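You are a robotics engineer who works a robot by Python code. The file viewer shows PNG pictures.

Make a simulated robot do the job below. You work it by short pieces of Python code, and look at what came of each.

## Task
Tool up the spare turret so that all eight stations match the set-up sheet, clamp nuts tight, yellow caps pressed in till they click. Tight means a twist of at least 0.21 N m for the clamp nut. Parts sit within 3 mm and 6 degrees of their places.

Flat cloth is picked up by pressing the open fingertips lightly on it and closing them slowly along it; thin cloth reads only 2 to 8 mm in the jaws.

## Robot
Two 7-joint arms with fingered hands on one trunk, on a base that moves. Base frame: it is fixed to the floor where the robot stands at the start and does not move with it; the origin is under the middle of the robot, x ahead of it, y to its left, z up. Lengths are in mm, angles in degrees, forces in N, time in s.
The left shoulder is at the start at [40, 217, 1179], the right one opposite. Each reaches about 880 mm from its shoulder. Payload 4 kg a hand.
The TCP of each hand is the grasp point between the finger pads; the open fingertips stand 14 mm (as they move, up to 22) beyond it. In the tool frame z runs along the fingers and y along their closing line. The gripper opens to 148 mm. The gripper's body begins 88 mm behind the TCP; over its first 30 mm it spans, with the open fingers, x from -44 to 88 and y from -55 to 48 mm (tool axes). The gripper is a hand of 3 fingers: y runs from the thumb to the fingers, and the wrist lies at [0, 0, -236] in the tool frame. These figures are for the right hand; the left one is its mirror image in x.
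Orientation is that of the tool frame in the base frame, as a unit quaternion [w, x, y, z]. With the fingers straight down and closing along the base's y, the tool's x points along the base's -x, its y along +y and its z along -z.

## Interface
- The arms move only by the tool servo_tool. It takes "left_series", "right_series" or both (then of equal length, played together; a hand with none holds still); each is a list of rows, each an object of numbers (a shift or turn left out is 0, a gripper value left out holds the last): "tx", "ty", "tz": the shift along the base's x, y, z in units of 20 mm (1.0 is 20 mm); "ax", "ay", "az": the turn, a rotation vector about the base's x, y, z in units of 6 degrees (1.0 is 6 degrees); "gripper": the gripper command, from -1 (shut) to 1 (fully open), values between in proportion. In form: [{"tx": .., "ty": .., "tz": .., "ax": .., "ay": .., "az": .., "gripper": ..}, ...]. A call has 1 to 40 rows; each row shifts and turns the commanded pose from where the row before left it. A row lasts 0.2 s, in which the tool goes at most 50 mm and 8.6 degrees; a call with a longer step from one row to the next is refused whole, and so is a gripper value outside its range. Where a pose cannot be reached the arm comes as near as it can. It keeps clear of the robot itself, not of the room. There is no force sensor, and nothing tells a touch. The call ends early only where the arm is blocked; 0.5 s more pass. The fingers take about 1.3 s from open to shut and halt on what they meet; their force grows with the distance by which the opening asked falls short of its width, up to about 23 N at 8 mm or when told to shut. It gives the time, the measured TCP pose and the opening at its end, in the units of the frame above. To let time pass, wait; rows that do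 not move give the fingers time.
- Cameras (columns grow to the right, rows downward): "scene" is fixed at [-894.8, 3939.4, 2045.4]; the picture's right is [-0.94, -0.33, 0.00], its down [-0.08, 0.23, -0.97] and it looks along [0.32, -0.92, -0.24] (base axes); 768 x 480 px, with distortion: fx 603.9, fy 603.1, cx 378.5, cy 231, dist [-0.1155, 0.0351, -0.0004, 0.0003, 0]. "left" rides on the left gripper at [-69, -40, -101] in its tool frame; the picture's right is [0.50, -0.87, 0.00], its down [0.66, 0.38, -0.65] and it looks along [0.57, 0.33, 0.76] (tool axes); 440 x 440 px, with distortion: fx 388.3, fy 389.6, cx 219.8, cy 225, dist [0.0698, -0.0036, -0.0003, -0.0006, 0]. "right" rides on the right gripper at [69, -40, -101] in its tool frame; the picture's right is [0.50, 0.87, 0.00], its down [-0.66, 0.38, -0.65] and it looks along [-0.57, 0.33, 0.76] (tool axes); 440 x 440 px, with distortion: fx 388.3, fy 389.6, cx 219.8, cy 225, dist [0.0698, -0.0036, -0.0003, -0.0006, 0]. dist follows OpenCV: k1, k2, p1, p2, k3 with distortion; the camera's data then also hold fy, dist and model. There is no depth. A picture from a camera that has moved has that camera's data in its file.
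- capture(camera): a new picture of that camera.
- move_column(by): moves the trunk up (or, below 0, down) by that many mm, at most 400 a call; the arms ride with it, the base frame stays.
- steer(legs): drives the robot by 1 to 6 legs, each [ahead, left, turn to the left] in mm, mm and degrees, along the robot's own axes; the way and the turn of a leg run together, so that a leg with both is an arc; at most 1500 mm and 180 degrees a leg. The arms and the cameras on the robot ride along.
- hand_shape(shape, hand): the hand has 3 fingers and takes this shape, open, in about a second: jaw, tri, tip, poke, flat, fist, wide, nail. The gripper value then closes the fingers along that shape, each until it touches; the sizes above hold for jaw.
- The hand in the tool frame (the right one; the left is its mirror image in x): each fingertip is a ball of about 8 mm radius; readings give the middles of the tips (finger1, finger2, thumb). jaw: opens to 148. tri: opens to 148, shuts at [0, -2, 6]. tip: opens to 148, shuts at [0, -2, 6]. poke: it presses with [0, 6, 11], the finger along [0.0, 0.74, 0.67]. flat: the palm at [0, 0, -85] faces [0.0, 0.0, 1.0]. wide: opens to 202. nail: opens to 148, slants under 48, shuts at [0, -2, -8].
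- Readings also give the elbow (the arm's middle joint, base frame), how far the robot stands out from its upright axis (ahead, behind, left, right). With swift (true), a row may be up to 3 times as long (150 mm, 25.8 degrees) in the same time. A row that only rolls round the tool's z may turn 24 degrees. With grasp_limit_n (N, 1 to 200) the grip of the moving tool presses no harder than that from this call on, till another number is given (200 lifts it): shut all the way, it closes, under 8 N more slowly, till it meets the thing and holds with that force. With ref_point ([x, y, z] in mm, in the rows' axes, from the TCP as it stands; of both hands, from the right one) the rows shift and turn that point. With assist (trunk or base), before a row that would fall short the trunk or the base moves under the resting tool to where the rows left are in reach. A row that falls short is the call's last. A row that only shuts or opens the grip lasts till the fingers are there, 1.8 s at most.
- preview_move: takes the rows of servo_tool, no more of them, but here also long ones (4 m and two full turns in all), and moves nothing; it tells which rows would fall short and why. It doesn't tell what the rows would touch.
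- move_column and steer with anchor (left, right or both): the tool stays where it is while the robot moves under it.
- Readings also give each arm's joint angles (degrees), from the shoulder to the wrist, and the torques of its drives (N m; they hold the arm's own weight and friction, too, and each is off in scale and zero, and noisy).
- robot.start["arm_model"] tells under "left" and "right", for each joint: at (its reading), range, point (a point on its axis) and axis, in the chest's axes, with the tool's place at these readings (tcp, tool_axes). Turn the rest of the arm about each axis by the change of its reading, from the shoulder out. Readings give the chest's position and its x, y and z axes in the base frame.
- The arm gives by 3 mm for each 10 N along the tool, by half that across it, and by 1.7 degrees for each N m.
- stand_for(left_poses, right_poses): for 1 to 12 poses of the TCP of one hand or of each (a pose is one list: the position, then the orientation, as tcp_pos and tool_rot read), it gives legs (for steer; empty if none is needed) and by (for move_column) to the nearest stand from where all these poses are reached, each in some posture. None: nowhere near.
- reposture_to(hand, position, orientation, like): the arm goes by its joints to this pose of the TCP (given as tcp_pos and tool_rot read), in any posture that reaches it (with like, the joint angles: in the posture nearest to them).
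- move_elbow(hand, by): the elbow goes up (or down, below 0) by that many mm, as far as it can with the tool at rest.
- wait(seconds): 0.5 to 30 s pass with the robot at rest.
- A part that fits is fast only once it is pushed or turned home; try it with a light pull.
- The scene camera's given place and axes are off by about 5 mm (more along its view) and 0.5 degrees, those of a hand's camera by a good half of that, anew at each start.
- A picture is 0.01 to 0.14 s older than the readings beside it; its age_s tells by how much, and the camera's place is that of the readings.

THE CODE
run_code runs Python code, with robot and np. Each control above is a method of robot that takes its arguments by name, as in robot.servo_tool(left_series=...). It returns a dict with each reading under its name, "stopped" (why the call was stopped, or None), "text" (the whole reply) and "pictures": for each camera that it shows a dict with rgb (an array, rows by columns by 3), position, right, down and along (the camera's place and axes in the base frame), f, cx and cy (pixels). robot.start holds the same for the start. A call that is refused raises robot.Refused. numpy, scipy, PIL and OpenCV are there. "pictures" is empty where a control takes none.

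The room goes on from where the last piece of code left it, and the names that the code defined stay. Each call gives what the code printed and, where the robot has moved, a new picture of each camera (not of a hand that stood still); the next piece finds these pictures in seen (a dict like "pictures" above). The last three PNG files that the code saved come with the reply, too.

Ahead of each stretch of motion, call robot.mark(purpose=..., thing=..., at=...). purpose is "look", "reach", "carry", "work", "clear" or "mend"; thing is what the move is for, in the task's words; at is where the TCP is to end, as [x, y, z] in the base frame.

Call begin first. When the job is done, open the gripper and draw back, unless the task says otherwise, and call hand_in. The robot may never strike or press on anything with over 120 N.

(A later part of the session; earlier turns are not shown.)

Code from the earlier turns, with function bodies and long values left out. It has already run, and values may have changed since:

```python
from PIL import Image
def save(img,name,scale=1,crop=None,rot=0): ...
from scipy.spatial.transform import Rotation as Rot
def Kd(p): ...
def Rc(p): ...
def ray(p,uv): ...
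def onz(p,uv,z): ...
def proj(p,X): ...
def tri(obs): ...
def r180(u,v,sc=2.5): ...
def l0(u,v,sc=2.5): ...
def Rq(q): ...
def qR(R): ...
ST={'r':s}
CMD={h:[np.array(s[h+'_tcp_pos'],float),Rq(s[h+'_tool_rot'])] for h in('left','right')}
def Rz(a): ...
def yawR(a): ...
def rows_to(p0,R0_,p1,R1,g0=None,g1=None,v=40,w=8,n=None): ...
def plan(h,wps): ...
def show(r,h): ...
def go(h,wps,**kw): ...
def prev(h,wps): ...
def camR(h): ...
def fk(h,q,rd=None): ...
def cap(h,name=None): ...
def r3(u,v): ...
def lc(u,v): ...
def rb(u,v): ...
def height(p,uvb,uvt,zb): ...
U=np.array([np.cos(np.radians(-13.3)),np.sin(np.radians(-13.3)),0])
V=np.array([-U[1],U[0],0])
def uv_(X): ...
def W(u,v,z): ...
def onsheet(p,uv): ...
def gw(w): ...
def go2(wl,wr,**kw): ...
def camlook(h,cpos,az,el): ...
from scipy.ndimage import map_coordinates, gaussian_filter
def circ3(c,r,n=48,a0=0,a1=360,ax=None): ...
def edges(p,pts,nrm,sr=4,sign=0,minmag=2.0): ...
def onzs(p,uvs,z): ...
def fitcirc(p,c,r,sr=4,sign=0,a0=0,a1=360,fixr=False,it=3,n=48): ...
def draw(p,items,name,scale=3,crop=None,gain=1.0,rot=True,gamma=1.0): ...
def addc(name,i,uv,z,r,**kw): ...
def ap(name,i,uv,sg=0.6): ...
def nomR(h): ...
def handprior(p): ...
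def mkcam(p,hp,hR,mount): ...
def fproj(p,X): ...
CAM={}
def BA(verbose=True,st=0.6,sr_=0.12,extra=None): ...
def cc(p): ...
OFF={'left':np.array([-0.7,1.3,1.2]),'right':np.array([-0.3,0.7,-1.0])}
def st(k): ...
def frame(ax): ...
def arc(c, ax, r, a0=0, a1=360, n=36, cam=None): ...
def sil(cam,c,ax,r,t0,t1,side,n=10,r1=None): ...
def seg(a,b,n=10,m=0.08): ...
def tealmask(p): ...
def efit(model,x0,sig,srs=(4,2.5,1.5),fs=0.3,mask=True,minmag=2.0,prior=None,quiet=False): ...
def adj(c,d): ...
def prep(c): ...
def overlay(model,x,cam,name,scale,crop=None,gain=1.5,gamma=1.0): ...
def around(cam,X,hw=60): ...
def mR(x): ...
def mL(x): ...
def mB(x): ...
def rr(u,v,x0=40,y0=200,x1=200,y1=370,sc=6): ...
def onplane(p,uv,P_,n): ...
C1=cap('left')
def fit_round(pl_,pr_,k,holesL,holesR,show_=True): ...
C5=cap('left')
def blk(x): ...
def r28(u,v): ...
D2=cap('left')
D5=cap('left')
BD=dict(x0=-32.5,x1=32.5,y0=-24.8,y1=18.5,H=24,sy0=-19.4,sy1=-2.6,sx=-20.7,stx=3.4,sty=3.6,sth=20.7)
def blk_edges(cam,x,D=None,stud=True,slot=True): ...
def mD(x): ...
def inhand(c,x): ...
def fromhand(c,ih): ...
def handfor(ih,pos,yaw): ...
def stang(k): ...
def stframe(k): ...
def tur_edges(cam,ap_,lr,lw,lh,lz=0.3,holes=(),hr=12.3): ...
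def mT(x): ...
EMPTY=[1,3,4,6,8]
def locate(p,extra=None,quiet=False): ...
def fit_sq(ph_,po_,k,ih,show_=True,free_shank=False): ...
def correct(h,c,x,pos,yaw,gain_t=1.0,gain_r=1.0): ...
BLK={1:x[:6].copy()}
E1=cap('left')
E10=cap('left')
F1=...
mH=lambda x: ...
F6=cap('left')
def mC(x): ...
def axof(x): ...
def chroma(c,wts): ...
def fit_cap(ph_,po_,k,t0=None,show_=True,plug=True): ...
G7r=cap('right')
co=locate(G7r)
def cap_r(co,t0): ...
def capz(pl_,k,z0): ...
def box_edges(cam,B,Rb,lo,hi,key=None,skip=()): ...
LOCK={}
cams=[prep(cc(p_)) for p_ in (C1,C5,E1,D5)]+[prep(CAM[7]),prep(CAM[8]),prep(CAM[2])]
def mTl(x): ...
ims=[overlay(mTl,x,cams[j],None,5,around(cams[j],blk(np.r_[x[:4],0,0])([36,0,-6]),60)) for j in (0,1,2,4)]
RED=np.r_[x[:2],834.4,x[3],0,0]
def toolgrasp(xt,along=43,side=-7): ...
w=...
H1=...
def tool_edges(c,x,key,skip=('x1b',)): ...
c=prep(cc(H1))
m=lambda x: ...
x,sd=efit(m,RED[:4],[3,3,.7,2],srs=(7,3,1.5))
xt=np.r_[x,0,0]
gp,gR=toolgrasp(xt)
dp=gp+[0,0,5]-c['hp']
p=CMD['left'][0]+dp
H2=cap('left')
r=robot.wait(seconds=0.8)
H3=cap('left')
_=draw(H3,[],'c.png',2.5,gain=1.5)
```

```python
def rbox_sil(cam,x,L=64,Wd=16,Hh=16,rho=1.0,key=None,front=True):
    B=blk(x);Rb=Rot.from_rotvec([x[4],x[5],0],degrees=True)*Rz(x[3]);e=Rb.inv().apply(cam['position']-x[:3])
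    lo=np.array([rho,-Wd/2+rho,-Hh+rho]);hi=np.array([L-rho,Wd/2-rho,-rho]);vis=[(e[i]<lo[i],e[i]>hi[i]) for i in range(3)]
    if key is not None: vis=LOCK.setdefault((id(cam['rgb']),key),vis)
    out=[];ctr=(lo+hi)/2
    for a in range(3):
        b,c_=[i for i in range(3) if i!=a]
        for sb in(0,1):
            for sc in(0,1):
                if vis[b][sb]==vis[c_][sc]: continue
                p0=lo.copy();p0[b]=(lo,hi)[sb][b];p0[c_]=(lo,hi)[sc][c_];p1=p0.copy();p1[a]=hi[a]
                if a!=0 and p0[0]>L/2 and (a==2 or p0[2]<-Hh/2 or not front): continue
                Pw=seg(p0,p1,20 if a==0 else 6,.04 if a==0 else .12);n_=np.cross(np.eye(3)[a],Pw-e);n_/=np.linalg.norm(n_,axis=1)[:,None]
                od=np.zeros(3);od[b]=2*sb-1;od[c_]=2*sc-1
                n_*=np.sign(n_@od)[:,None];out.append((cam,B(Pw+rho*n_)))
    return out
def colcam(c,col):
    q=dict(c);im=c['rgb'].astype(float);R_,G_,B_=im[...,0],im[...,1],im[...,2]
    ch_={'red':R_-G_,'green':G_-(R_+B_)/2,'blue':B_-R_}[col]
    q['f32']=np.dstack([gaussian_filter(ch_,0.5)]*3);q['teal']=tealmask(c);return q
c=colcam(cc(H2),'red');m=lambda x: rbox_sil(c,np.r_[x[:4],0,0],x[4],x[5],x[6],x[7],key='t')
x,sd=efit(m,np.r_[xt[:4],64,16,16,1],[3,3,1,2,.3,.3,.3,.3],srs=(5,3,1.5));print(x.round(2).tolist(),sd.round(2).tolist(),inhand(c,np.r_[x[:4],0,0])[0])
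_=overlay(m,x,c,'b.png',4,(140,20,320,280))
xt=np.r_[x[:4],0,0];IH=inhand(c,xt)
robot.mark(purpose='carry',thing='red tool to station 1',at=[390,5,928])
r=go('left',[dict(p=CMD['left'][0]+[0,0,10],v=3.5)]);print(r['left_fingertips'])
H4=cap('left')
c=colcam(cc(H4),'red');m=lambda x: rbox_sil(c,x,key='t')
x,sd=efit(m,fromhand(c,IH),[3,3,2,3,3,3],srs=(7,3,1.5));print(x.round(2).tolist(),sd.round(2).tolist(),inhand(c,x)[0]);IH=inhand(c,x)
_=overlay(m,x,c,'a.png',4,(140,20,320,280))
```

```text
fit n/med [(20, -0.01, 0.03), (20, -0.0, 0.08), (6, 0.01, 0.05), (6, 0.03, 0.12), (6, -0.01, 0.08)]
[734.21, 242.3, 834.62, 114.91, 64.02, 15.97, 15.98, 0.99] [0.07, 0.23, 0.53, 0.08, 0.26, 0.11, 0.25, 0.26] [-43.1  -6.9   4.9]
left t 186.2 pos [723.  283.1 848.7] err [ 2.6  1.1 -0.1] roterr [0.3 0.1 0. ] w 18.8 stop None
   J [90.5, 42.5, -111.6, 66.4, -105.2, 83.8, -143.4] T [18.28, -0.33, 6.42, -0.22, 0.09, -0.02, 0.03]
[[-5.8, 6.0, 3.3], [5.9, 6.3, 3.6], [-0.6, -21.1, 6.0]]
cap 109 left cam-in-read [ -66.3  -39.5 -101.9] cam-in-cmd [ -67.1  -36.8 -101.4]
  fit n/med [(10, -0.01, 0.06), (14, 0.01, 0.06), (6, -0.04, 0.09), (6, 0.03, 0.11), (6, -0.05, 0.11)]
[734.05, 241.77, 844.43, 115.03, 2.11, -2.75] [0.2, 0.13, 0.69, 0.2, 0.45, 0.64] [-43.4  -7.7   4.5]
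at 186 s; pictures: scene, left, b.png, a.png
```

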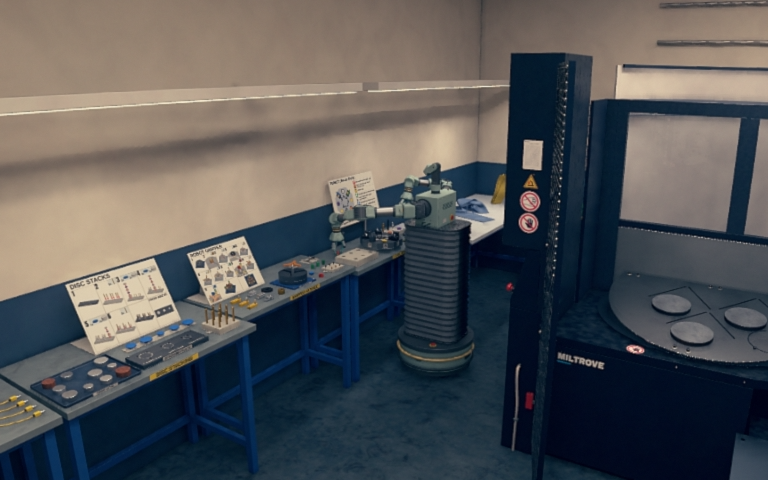

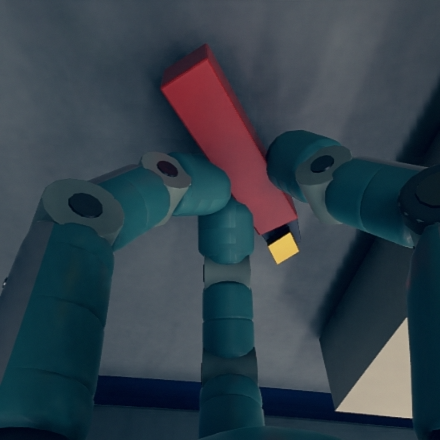

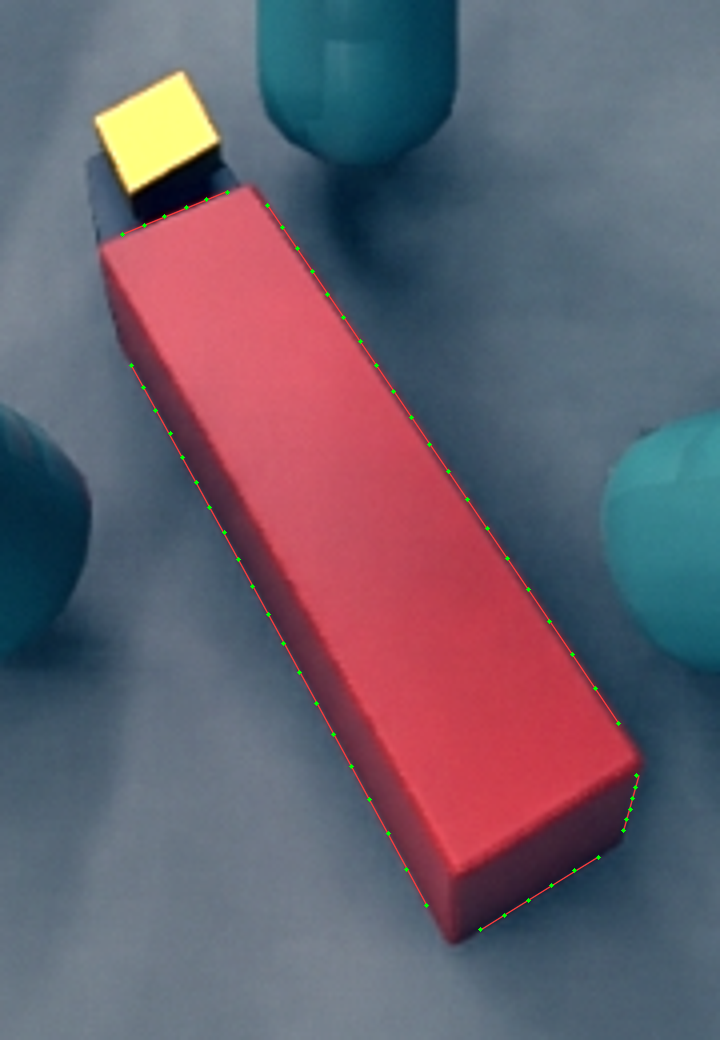

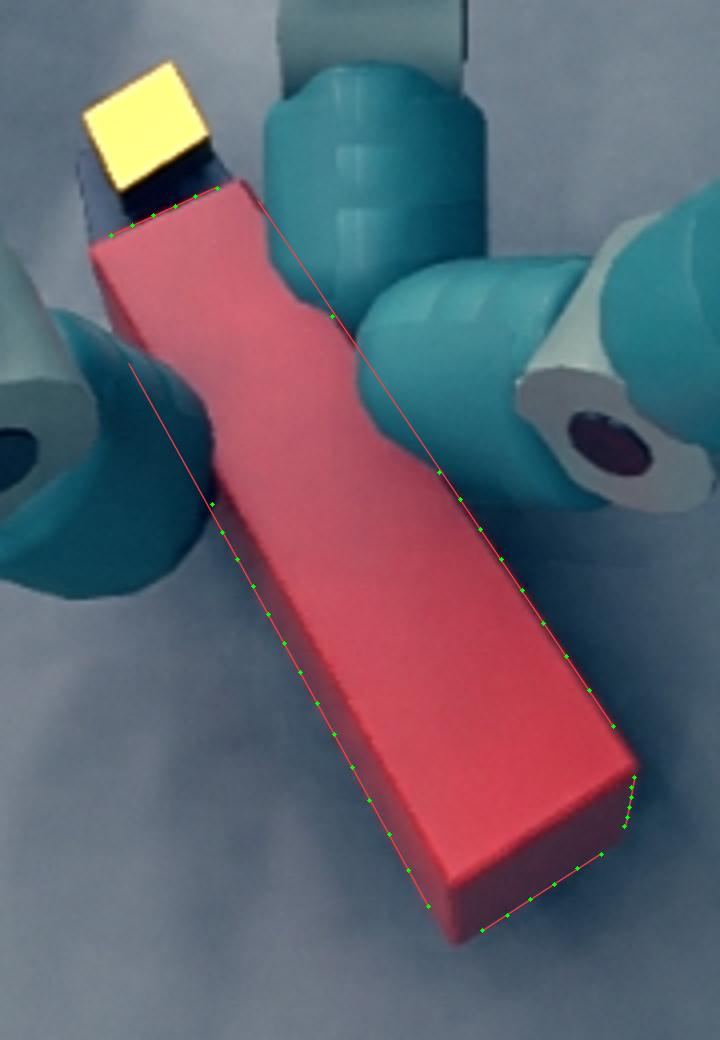

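```python
def slot_edges(cam,x,D=None):
    D=D or BD;B=blk(x);a,b,sx,x1=D['sy0'],D['sy1'],D['sx'],D['x1']
    return [(cam,B(seg([sx,a,-.3],[x1,a,-.3],14))),(cam,B(seg([sx,b,-.3],[x1,b,-.3],14))),(cam,B(seg([sx,a,-.3],[sx,b,-.3],6,.15)))]
for q,x0 in ((D2,np.r_[W(422.7,520.6,884.2),166.4,0,0]),(E10,np.array([609.12,15.85,951.05,31,0,.4])),(F6,np.array([571.17,-138.52,952,-58.64,.56,0])),(F1,np.r_[W(422.2,352.6,884.7),166.4,0,0])):
    c=prep(cc(q));x,sd=efit(lambda x:blk_edges(c,x),x0,[3,3,2,2,2,2],srs=(6,3,1.5),quiet=True)
    B=blk(x);Rb=Rot.from_rotvec([x[4],x[5],0],degrees=True)*Rz(x[3])
    # intensity profiles across the slot and across its rear end
    ys=np.arange(-26,4,.25);pr=np.mean([map_coordinates(c['rgb'].astype(float).sum(2),fproj(c,B(np.c_[np.full_like(ys,xx),ys,0*ys]))[:,::-1].T,order=1) for xx in np.arange(-15,20,1.)],0)
    g=np.gradient(pr,.25);idx=[i for i in range(1,len(g)-1) if abs(g[i])>6 and abs(g[i])>=abs(g[i-1]) and abs(g[i])>abs(g[i+1])];print('y',[(ys[i],int(g[i])) for i in idx])
    xs=np.arange(-30,-15,.25);pr=np.mean([map_coordinates(c['rgb'].astype(float).sum(2),fproj(c,B(np.c_[xs,np.full_like(xs,yy),0*xs]))[:,::-1].T,order=1) for yy in np.arange(-15,-5,1.)],0)
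    g=np.gradient(pr,.25);idx=[i for i in range(1,len(g)-1) if abs(g[i])>6 and abs(g[i])>=abs(g[i-1]) and abs(g[i])>abs(g[i+1])];print('x',[(xs[i],int(g[i])) for i in idx],'cam in block',Rb.inv().apply(c['position']-x[:3]))
```

```text
y [(np.float64(-25.0), -197), (np.float64(-18.75), -49), (np.float64(-16.75), 17), (np.float64(-13.75), 12), (np.float64(-8.5), -7), (np.float64(-2.0), 38), (np.float64(1.75), 69), (np.float64(3.0), 47)]
x [(np.float64(-24.75), 38), (np.float64(-23.75), -87), (np.float64(-17.5), 8)] cam in block [ 68.6 -21.3 103.6]
y [(np.float64(-24.75), -322), (np.float64(-24.25), 206), (np.float64(-19.25), -144), (np.float64(-18.5), 128), (np.float64(-17.5), 42), (np.float64(-13.0), -6), (np.float64(-12.25), -6), (np.float64(-10.5), -7), (np.float64(-9.75), -8), (np.float64(-8.25), -8), (np.float64(-7.0), -11), (np.float64(-6.0), -12), (np.float64(-4.5), -6), (np.float64(-3.0), -108), (np.float64(-1.5), 128), (np.float64(-0.75), -41), (np.float64(0.5), 30), (np.float64(1.75), 37)]
x [(np.float64(-25.5), -15), (np.float64(-24.25), -187), (np.float64(-17.5), -6)] cam in block [ 61.2 -13.8 103.2]
y [(np.float64(-24.75), -93), (np.float64(-23.75), 6), (np.float64(-19.0), -61), (np.float64(-16.25), 19), (np.float64(-13.0), 9), (np.float64(-12.25), 7), (np.float64(-11.25), 8), (np.float64(-10.75), 7), (np.float64(-10.25), 7), (np.float64(-7.25), -7), (np.float64(-2.0), 50), (np.float64(-0.75), 88), (np.float64(-0.25), 91), (np.float64(2.5), -76)]
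x [(np.float64(-25.0), 75), (np.float64(-24.25), -101), (np.float64(-17.75), 8)] cam in block [-88.9  16.4  89.3]
y [(np.float64(-25.0), -253), (np.float64(-19.0), -62), (np.float64(-1.75), 90), (np.float64(-0.5), 34), (np.float64(1.25), -10), (np.float64(2.25), 11), (np.float64(3.5), 8)]
x [(np.float64(-24.5), -31)] cam in block [-77.4  16.7 155.1]
at 186 s; pictures: none, as the robot has not moved
```

```python
BD.update(sy0=-19.0,sy1=-1.9,sx=-24.1)
def slotpos(xb,gap=1.0,h=0): return blk(np.r_[xb[:4],0,0])([BD['sx']+gap,-10.45,16+h])
ph,Rh=handfor(IH,slotpos(BLK[1],1.5,8),BLK[1][3]);print(ph,uv_(ph))
R_0=CMD['left'][1];rv=(Rh*R_0.inv()).as_rotvec();print(np.degrees(rv))
p=CMD['left'][0].copy()
r=go('left',[dict(p=p+[0,0,20],v=10),dict(p=p+[0,0,52]-15*U,v=18)]);print(r['left_fingertips'])
H5=cap('left')
c=colcam(cc(H5),'red');m=lambda x: rbox_sil(c,x,key='t')
x,sd=efit(m,fromhand(c,IH),[3,3,2,3,3,3],srs=(5,3,1.5),quiet=True);print(x.round(2).tolist(),inhand(c,x)[0]);IH=inhand(c,x)
if IH[0][2]<6 and abs(x[4])+abs(x[5])<10:
    ph,Rh=handfor(IH,slotpos(BLK[1],1.5,8),BLK[1][3])
    r=go('left',[dict(p=W(500,330,945),R=Rot.from_rotvec(rv*0.4)*R_0,v=30),dict(p=ph+[0,0,22]+15*V-OFF['left'],R=Rh,v=32),dict(p=ph-OFF['left'],v=10)]);print(r['left_fingertips'])
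    H6=cap('left');H6r=cap('right')
    _=draw(H6,[],'a.png',2.5,gain=1.8);_=draw(H6r,[],'b.png',9,around(cc(H6r),st(1)+[0,0,40],55),gain=1.5)
```

```text
[389.1   5.7 940.1] [377.3  95.1 940.1]
[-3.   1.8 51.4]
left t 187.6 pos [706.3 285.9 900.9] err [0.5 0.4 0.1] roterr [0.4 0.1 0.1] w 18.7 stop None
   J [97.4, 46.1, -112.7, 74.5, -106.5, 88.9, -141.6] T [17.25, -2.13, 6.82, -0.66, 0.07, 0.06, 0.03]
[[-6.3, 5.2, 4.3], [5.9, 6.3, 3.6], [-0.6, -21.1, 6.0]]
cap 110 left cam-in-read [ -67.9  -38.2 -101.3] cam-in-cmd [ -68.6  -37.8 -100.9]
[718.28, 244.09, 895.88, 115.04, 2.83, -2.98] [-43.3  -7.9   4.9]
left t 192.4 pos [392.    4.7 940. ] err [2.1 0.8 1.6] roterr [-0.  -0.1 -0. ] w 18.7 stop None
   J [92.2, 19.3, -93.9, 130.9, -123.9, 100.0, -9.5] T [14.49, -0.85, 6.79, 0.5, -0.04, -0.31, 0.01]
[[-5.8, 6.7, 2.5], [5.9, 6.3, 3.6], [-0.6, -21.1, 6.0]]
cap 111 left cam-in-read [ -67.8  -38.9 -101.2] cam-in-cmd [ -69.6  -37.7 -102.9]
cap 112 right cam-in-read [ 69.9 -38.  -98.6] cam-in-cmd [ 69.5 -39.8 -99. ]
at 192 s; pictures: scene, left, a.png, b.png
```

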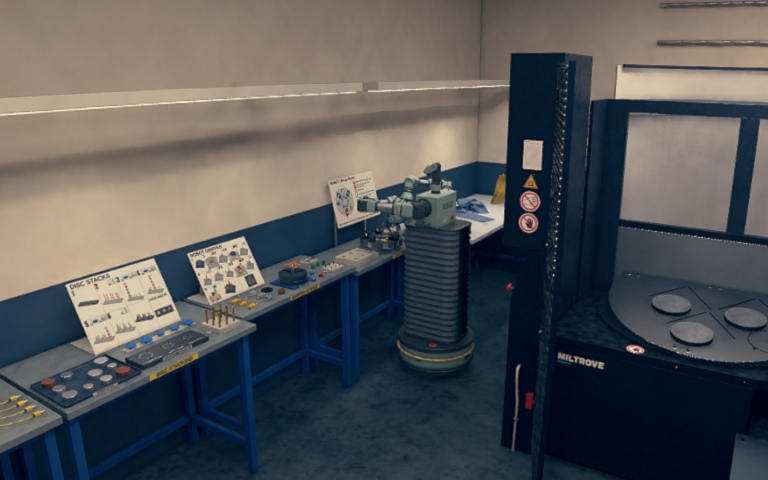

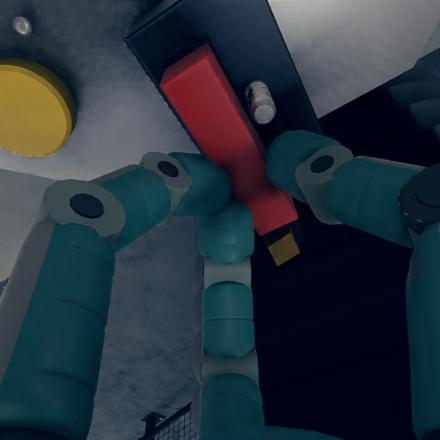

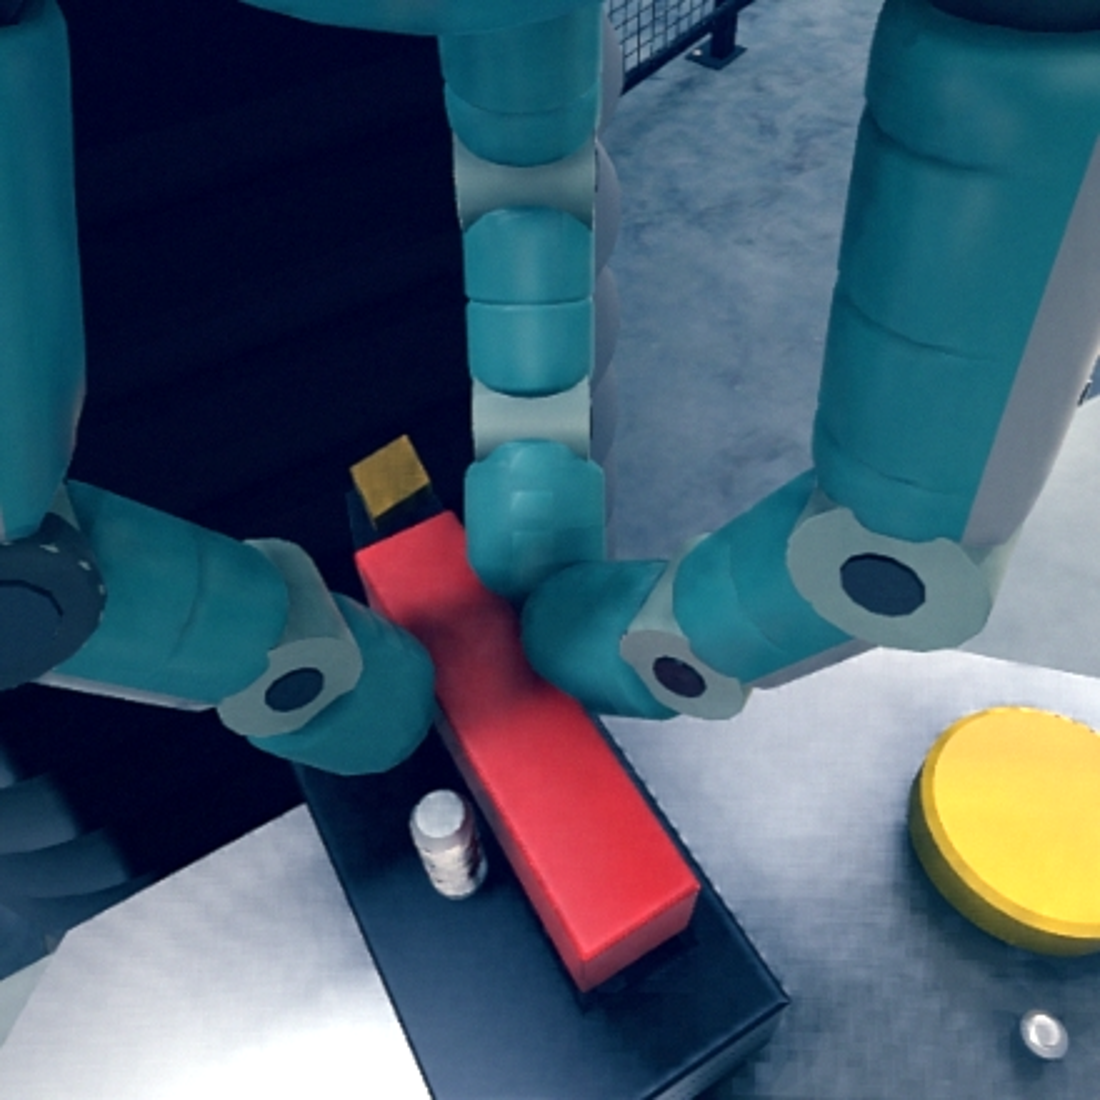

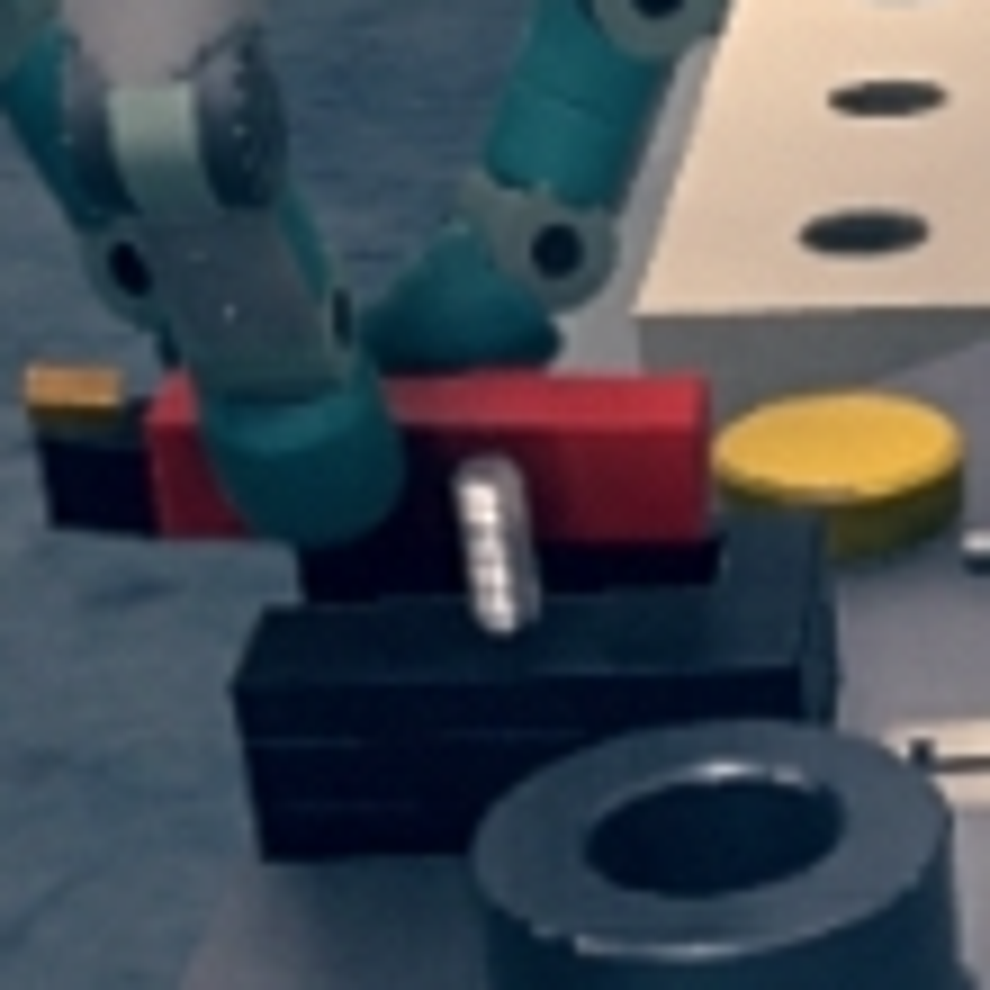

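```python
import inspect
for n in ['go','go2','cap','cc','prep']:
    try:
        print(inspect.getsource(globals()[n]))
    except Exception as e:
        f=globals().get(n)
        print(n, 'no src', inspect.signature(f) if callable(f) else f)
np.set_printoptions(precision=2,suppress=True)
print(type(H6), H6.keys())
draw(H6,[], 'a.png',2)
draw(H6r,[], 'b.png',2)
```

```text
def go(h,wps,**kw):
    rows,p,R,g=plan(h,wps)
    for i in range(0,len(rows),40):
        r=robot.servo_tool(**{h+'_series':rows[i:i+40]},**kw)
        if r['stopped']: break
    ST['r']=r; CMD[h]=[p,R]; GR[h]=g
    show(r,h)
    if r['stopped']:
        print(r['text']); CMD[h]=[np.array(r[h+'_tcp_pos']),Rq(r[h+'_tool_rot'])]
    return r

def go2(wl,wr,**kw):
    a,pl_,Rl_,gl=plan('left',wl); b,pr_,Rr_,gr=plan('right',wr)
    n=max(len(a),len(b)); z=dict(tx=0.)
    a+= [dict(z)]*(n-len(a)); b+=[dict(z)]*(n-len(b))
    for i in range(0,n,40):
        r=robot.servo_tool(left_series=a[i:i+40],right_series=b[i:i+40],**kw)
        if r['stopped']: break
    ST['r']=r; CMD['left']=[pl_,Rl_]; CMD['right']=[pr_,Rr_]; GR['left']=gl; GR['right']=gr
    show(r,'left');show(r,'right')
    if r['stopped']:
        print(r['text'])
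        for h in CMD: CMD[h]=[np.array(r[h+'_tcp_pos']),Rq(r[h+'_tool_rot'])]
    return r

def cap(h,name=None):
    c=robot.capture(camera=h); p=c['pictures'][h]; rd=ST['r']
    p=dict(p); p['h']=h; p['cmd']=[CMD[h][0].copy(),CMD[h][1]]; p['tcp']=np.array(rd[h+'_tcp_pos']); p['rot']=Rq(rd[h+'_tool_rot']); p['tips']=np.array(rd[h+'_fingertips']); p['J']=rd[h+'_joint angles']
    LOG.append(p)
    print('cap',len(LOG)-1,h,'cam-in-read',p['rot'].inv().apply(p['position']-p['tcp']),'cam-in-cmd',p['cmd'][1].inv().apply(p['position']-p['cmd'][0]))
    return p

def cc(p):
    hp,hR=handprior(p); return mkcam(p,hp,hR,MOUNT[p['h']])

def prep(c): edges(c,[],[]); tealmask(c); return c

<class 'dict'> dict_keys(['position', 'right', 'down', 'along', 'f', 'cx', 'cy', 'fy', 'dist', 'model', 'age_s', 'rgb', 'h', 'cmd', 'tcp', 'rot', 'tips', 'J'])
at 192 s; pictures: a.png, b.png
```

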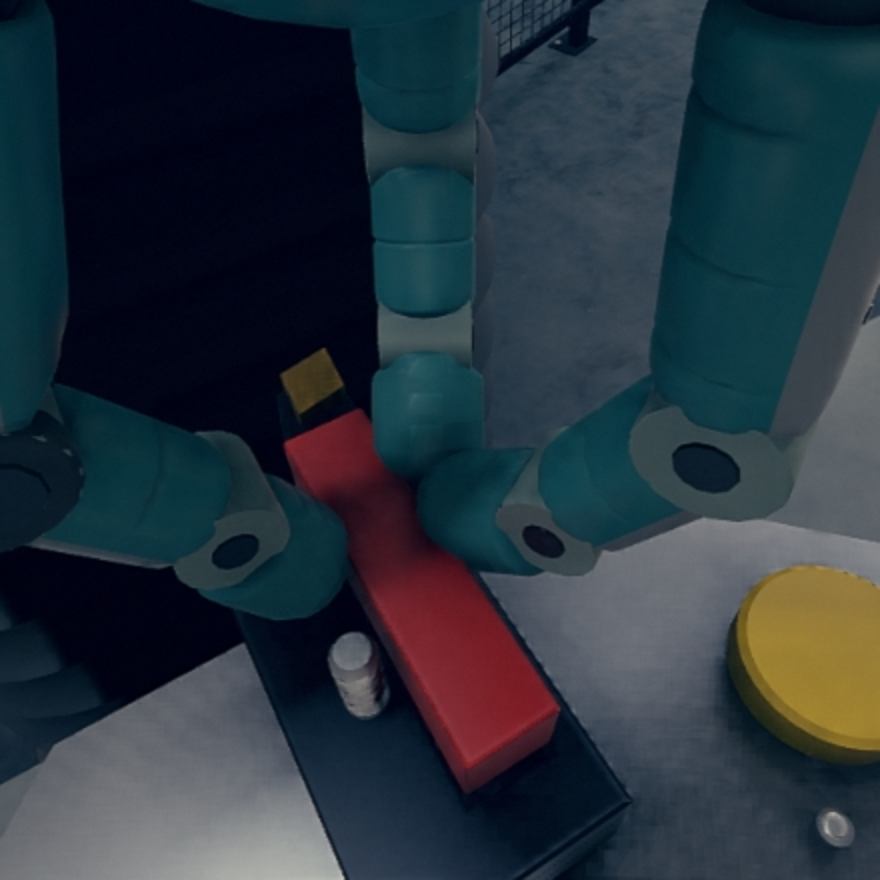

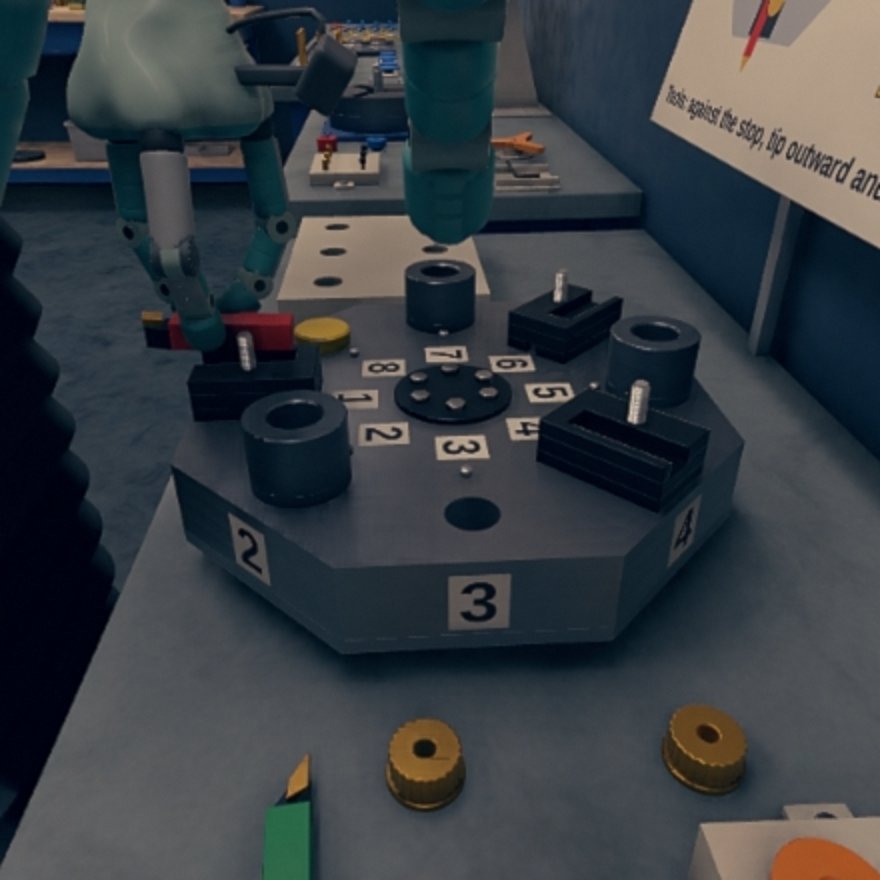

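```python
cl=prep(cc(H6)); cr_=locate(H6r)
xb0=BLK[1].copy()
# block in the left picture (shift only in xy + yaw)
mb=lambda y: blk_edges(cl,np.r_[y[:3],y[3],0,0])
yb,sd=efit(mb,xb0[:4],[2,2,1,0.7],srs=(6,3,1.5)); print('block in left',yb,sd)
overlay(mb,yb,cl,'a.png',4,(60,20,340,300),gain=2.5,gamma=0.7)
clr=colcam(cl,'red'); x0=fromhand(cl,IH); print('tool prior',x0)
mt=lambda x: rbox_sil(clr,x,key='t')
xt,sd=efit(mt,x0,[1.5,1.5,1,2,2,2],srs=(6,3,1.5)); print('tool',xt,sd)
overlay(mt,xt,clr,'b.png',4,(100,20,340,260),gain=1.5)
print('target',slotpos(np.r_[yb,0,0],1.0,0))
```

```text
locate right [-0.82, 0.43, 0.11, -0.08, 0.09, 0.09] sd [0.26, 0.2, 0.31] n 244 hand-cmd [-0.23 -0.07 -1.03]
  fit n/med [(1, -0.06, 0.06), (3, 0.5, 0.77), (12, -0.16, 0.22), (12, -0.29, 0.35), (1, 0.04, 0.04), 0, (6, 0.5, 0.5), (6, 0.06, 0.12), (8, -0.37, 0.45), (6, -0.08, 0.36)]
block in left [406.03 -16.33 912.5  166.23] [0.08 0.05 0.2  0.13]
tool prior [431.97 -12.69 936.52 166.37  -0.03  -0.1 ]
  fit n/med [(11, -0.04, 0.05), (8, -0.04, 0.24), (6, 0.1, 0.1), (6, -0.01, 0.08), (6, 0.32, 0.32)]
tool [432.21 -12.71 936.14 166.64   0.32   0.54] [0.1  0.2  0.71 0.32 0.43 0.75]
target [430.95 -11.68 928.5 ]
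at 192 s; pictures: a.png, b.png
```

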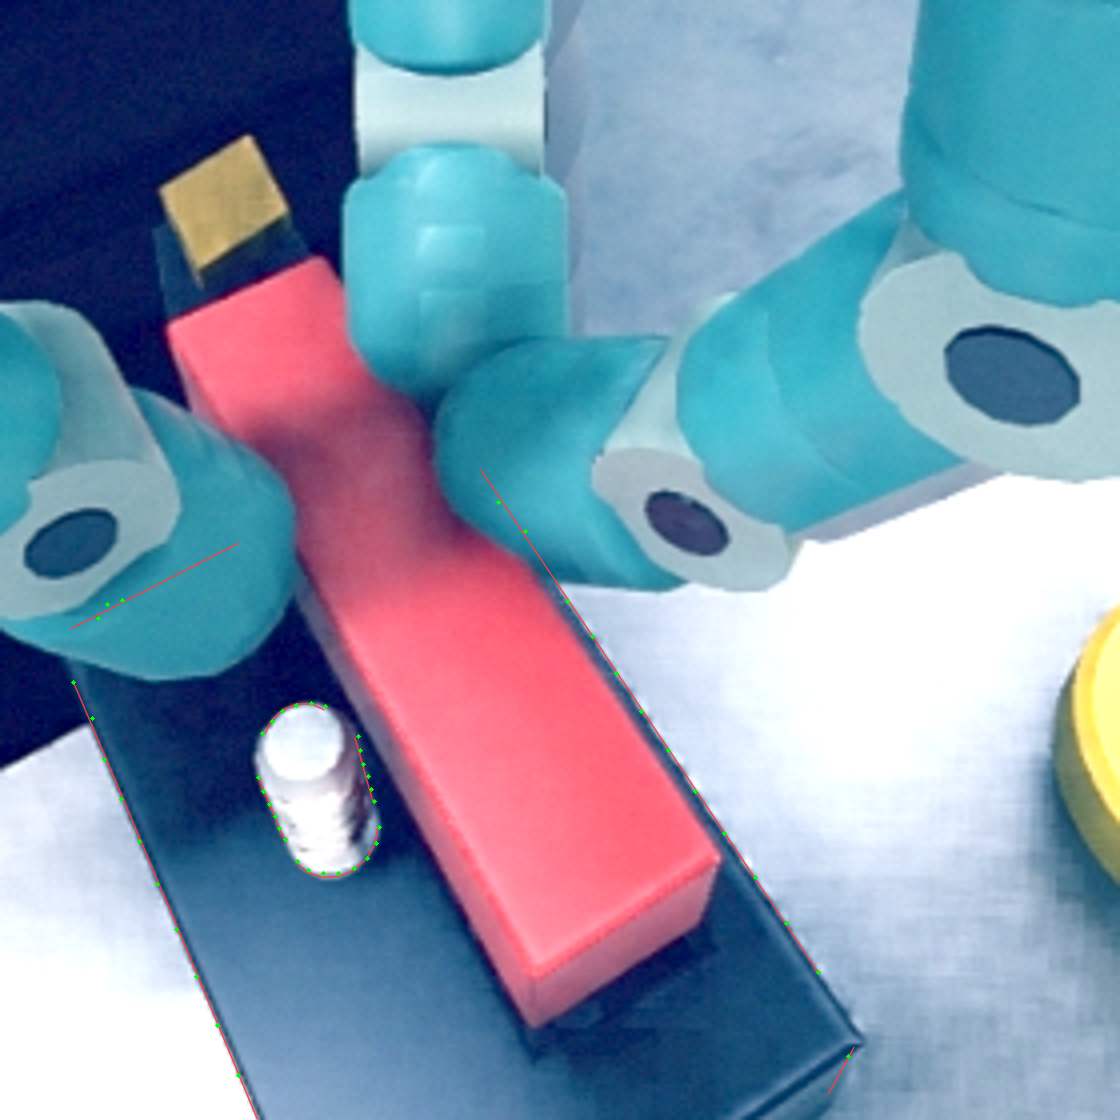

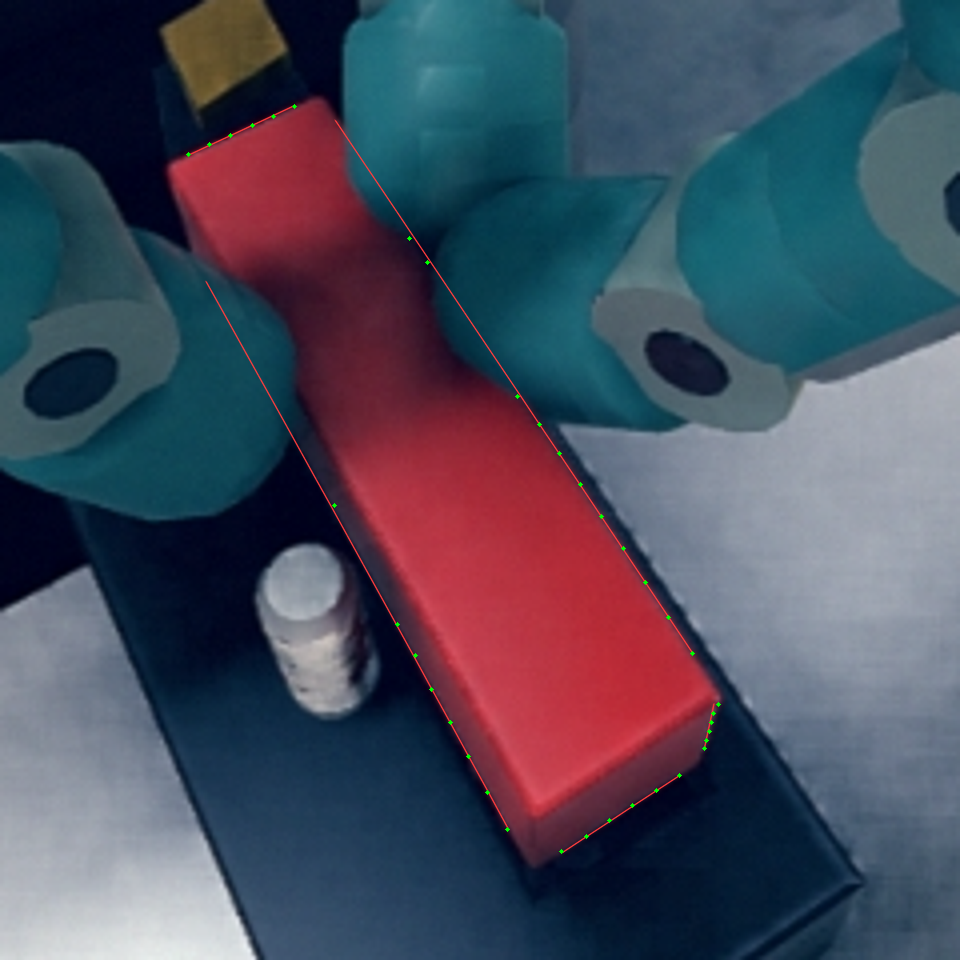

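```python
def fit_tool(ph,po,k,col,ih,xb0=None,name=None):
    ch=prep(cc(ph)); co=locate(po,quiet=True) if po is not None else None
    xb0=BLK[k] if xb0 is None else xb0
    chc=colcam(ch,col); coc=colcam(co,col) if co is not None else None
    x0=fromhand(ch,ih)
    def m(y):
        c=adj(ch,y[:6]); c2=adj(chc,y[:6]); xb=np.r_[xb0[:2]+y[12:14],xb0[2],xb0[3]+y[14],0,0]
        out=blk_edges(c,xb)+rbox_sil(c2,y[6:12],key='t')
        if co is not None: out+=blk_edges(co,xb)+rbox_sil(coc,y[6:12],key='t')
        return out
    y0=np.r_[np.zeros(6),x0,0,0,0]
    y,sd=efit(m,y0,[1,1,.8,.15,.15,.15, 2,2,1.5,2,2,2, .4,.4,.4],srs=(5,3,1.5,1.2))
    c=adj(ch,y[:6]); xb=np.r_[xb0[:2]+y[12:14],xb0[2],xb0[3]+y[14],0,0]; xt=y[6:12]
    Rb=Rz(xb[3]); rel=Rb.inv().apply(xt[:3]-xb[:3]); tl=Rb.inv().apply([xt[4],xt[5],0])
    print('camadj',y[:6],'\ntool',xt,'sd',sd[6:12],'\nblock',xb)
    print('gap to stop %.2f  side err %.2f  bottom over top %.2f  yaw err %.2f roll %.2f pitch(nose down+) %.2f'%(rel[0]-BD['sx'],rel[1]+10.45,rel[2]-16,(xt[3]-xb[3]+180)%360-180,tl[0],tl[1]))
    fit_tool.last=(m,y,ch,co)
    return c,xt,xb
c,xt,xb=fit_tool(H6,H6r,1,'red',IH)
m,y,ch,co=fit_tool.last
overlay(m,y,co,'a.png',7,around(co,xt[:3]+[-30,0,-10],65),gain=2.2,gamma=0.7)
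```

```text
fit n/med [(1, 0.03, 0.03), (2, 0.13, 0.62), (12, -0.1, 0.14), (11, -0.17, 0.18), (1, 0.19, 0.19), 0, (6, 0.52, 0.52), (6, 0.09, 0.1), (6, -0.41, 0.44), (5, 0.03, 0.11), (10, -0.02, 0.1), (8, -0.03, 0.24), (6, 0.0, 0.06), (6, -0.01, 0.03), (6, 0.12, 0.24), (5, -0.13, 0.13), (14, -0.14, 0.14), (4, -0.1, 0.26), (8, 0.23, 0.36), (6, -0.0, 0.19), (6, 0.02, 0.05), (6, -0.16, 0.16), (6, -0.16, 0.16), (7, -0.31, 0.31), (6, -0.21, 0.21), (13, -0.13, 0.24), (13, -0.03, 0.13), (3, 0.82, 0.82), (6, 0.77, 0.77), 0]
camadj [-0.96 -0.64  0.02  0.11 -0.02 -0.01] 
tool [431.38 -13.   934.55 166.76  -0.09   2.19] sd [0.14 0.29 0.23 0.33 0.41 0.35] 
block [405.15 -16.99 912.48 166.38   0.     0.  ]
gap to stop -0.45  side err 0.39  bottom over top 6.07  yaw err 0.39 roll 0.61 pitch(nose down+) -2.11
at 192 s; pictures: a.png
```

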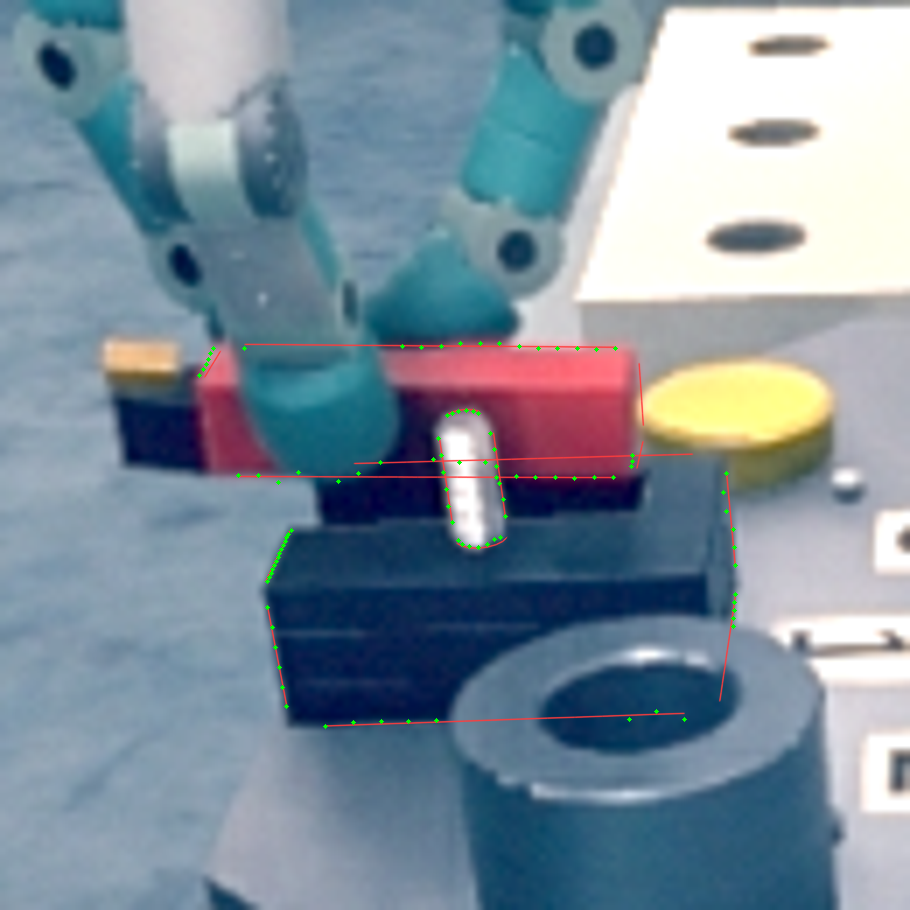

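```python
IH=inhand(c,xt); BLK[1][:4]=xb[:4]
p,R=correct('left',c,xt,slotpos(xb,1.8,1.5),xb[3])
robot.mark(purpose='carry',thing='red tool into the square block at station 1',at=[float(v) for v in p])
r=go('left',[dict(p=p,R=R,n=4)])
H7=cap('left');H7r=cap('right')
c,xt,xb=fit_tool(H7,H7r,1,'red',IH)
m,y,ch,co=fit_tool.last
draw(co,[],'a.png',7,around(co,xt[:3]+[-30,0,-10],65),gain=2.2,gamma=0.7)
draw(ch,[],'b.png',4,(60,20,340,300),gain=2.5,gamma=0.7)
```

```text
correction [-2.16  1.18 -6.11] [ 0.09 -2.19 -0.39]
left t 193.4 pos [389.8   6.  934.7] err [2.08 0.97 2.37] roterr [-0.34  0.07  0.32] w 18.7 stop None
   J [92.2, 18.6, -95.2, 132.6, -127.0, 100.4, -6.9] T [14.56, -1.14, 6.41, 1.36, -0.2, -0.14, 0.13]
cap 113 left cam-in-read [ -69.04  -39.2  -100.78] cam-in-cmd [ -71.14  -36.9  -103.38]
cap 114 right cam-in-read [ 69.92 -37.99 -98.68] cam-in-cmd [ 69.57 -39.87 -99.03]
  fit n/med [0, (5, 0.51, 0.51), (10, -0.11, 0.16), (11, -0.46, 0.46), (4, 0.04, 0.39), 0, (6, 0.27, 0.36), (6, 0.16, 0.16), (8, -0.16, 0.41), (4, -0.1, 0.19), (11, 0.02, 0.03), (10, -0.04, 0.25), (6, 0.12, 0.14), (6, -0.04, 0.05), (6, 0.17, 0.24), (6, -0.17, 0.17), (14, -0.1, 0.1), (5, -0.12, 0.45), (5, 0.22, 0.22), (6, 0.02, 0.09), (6, 0.07, 0.07), (6, -0.16, 0.16), (6, -0.03, 0.05), (7, -0.29, 0.29), (6, -0.08, 0.08), (13, 0.06, 0.16), (12, -0.26, 0.36), (1, 1.1, 1.1), (5, 0.74, 0.74), 0]
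camadj [-1.15 -0.68  0.05  0.14 -0.08 -0.01] 
tool [429.44 -11.79 930.33 167.02  -0.15   0.22] sd [0.13 0.27 0.24 0.24 0.39 0.34] 
block [405.2  -16.84 912.48 166.33   0.     0.  ]
gap to stop 1.74  side err -0.19  bottom over top 1.86  yaw err 0.69 roll 0.19 pitch(nose down+) -0.18
at 193 s; pictures: scene, left, a.png, b.png
```

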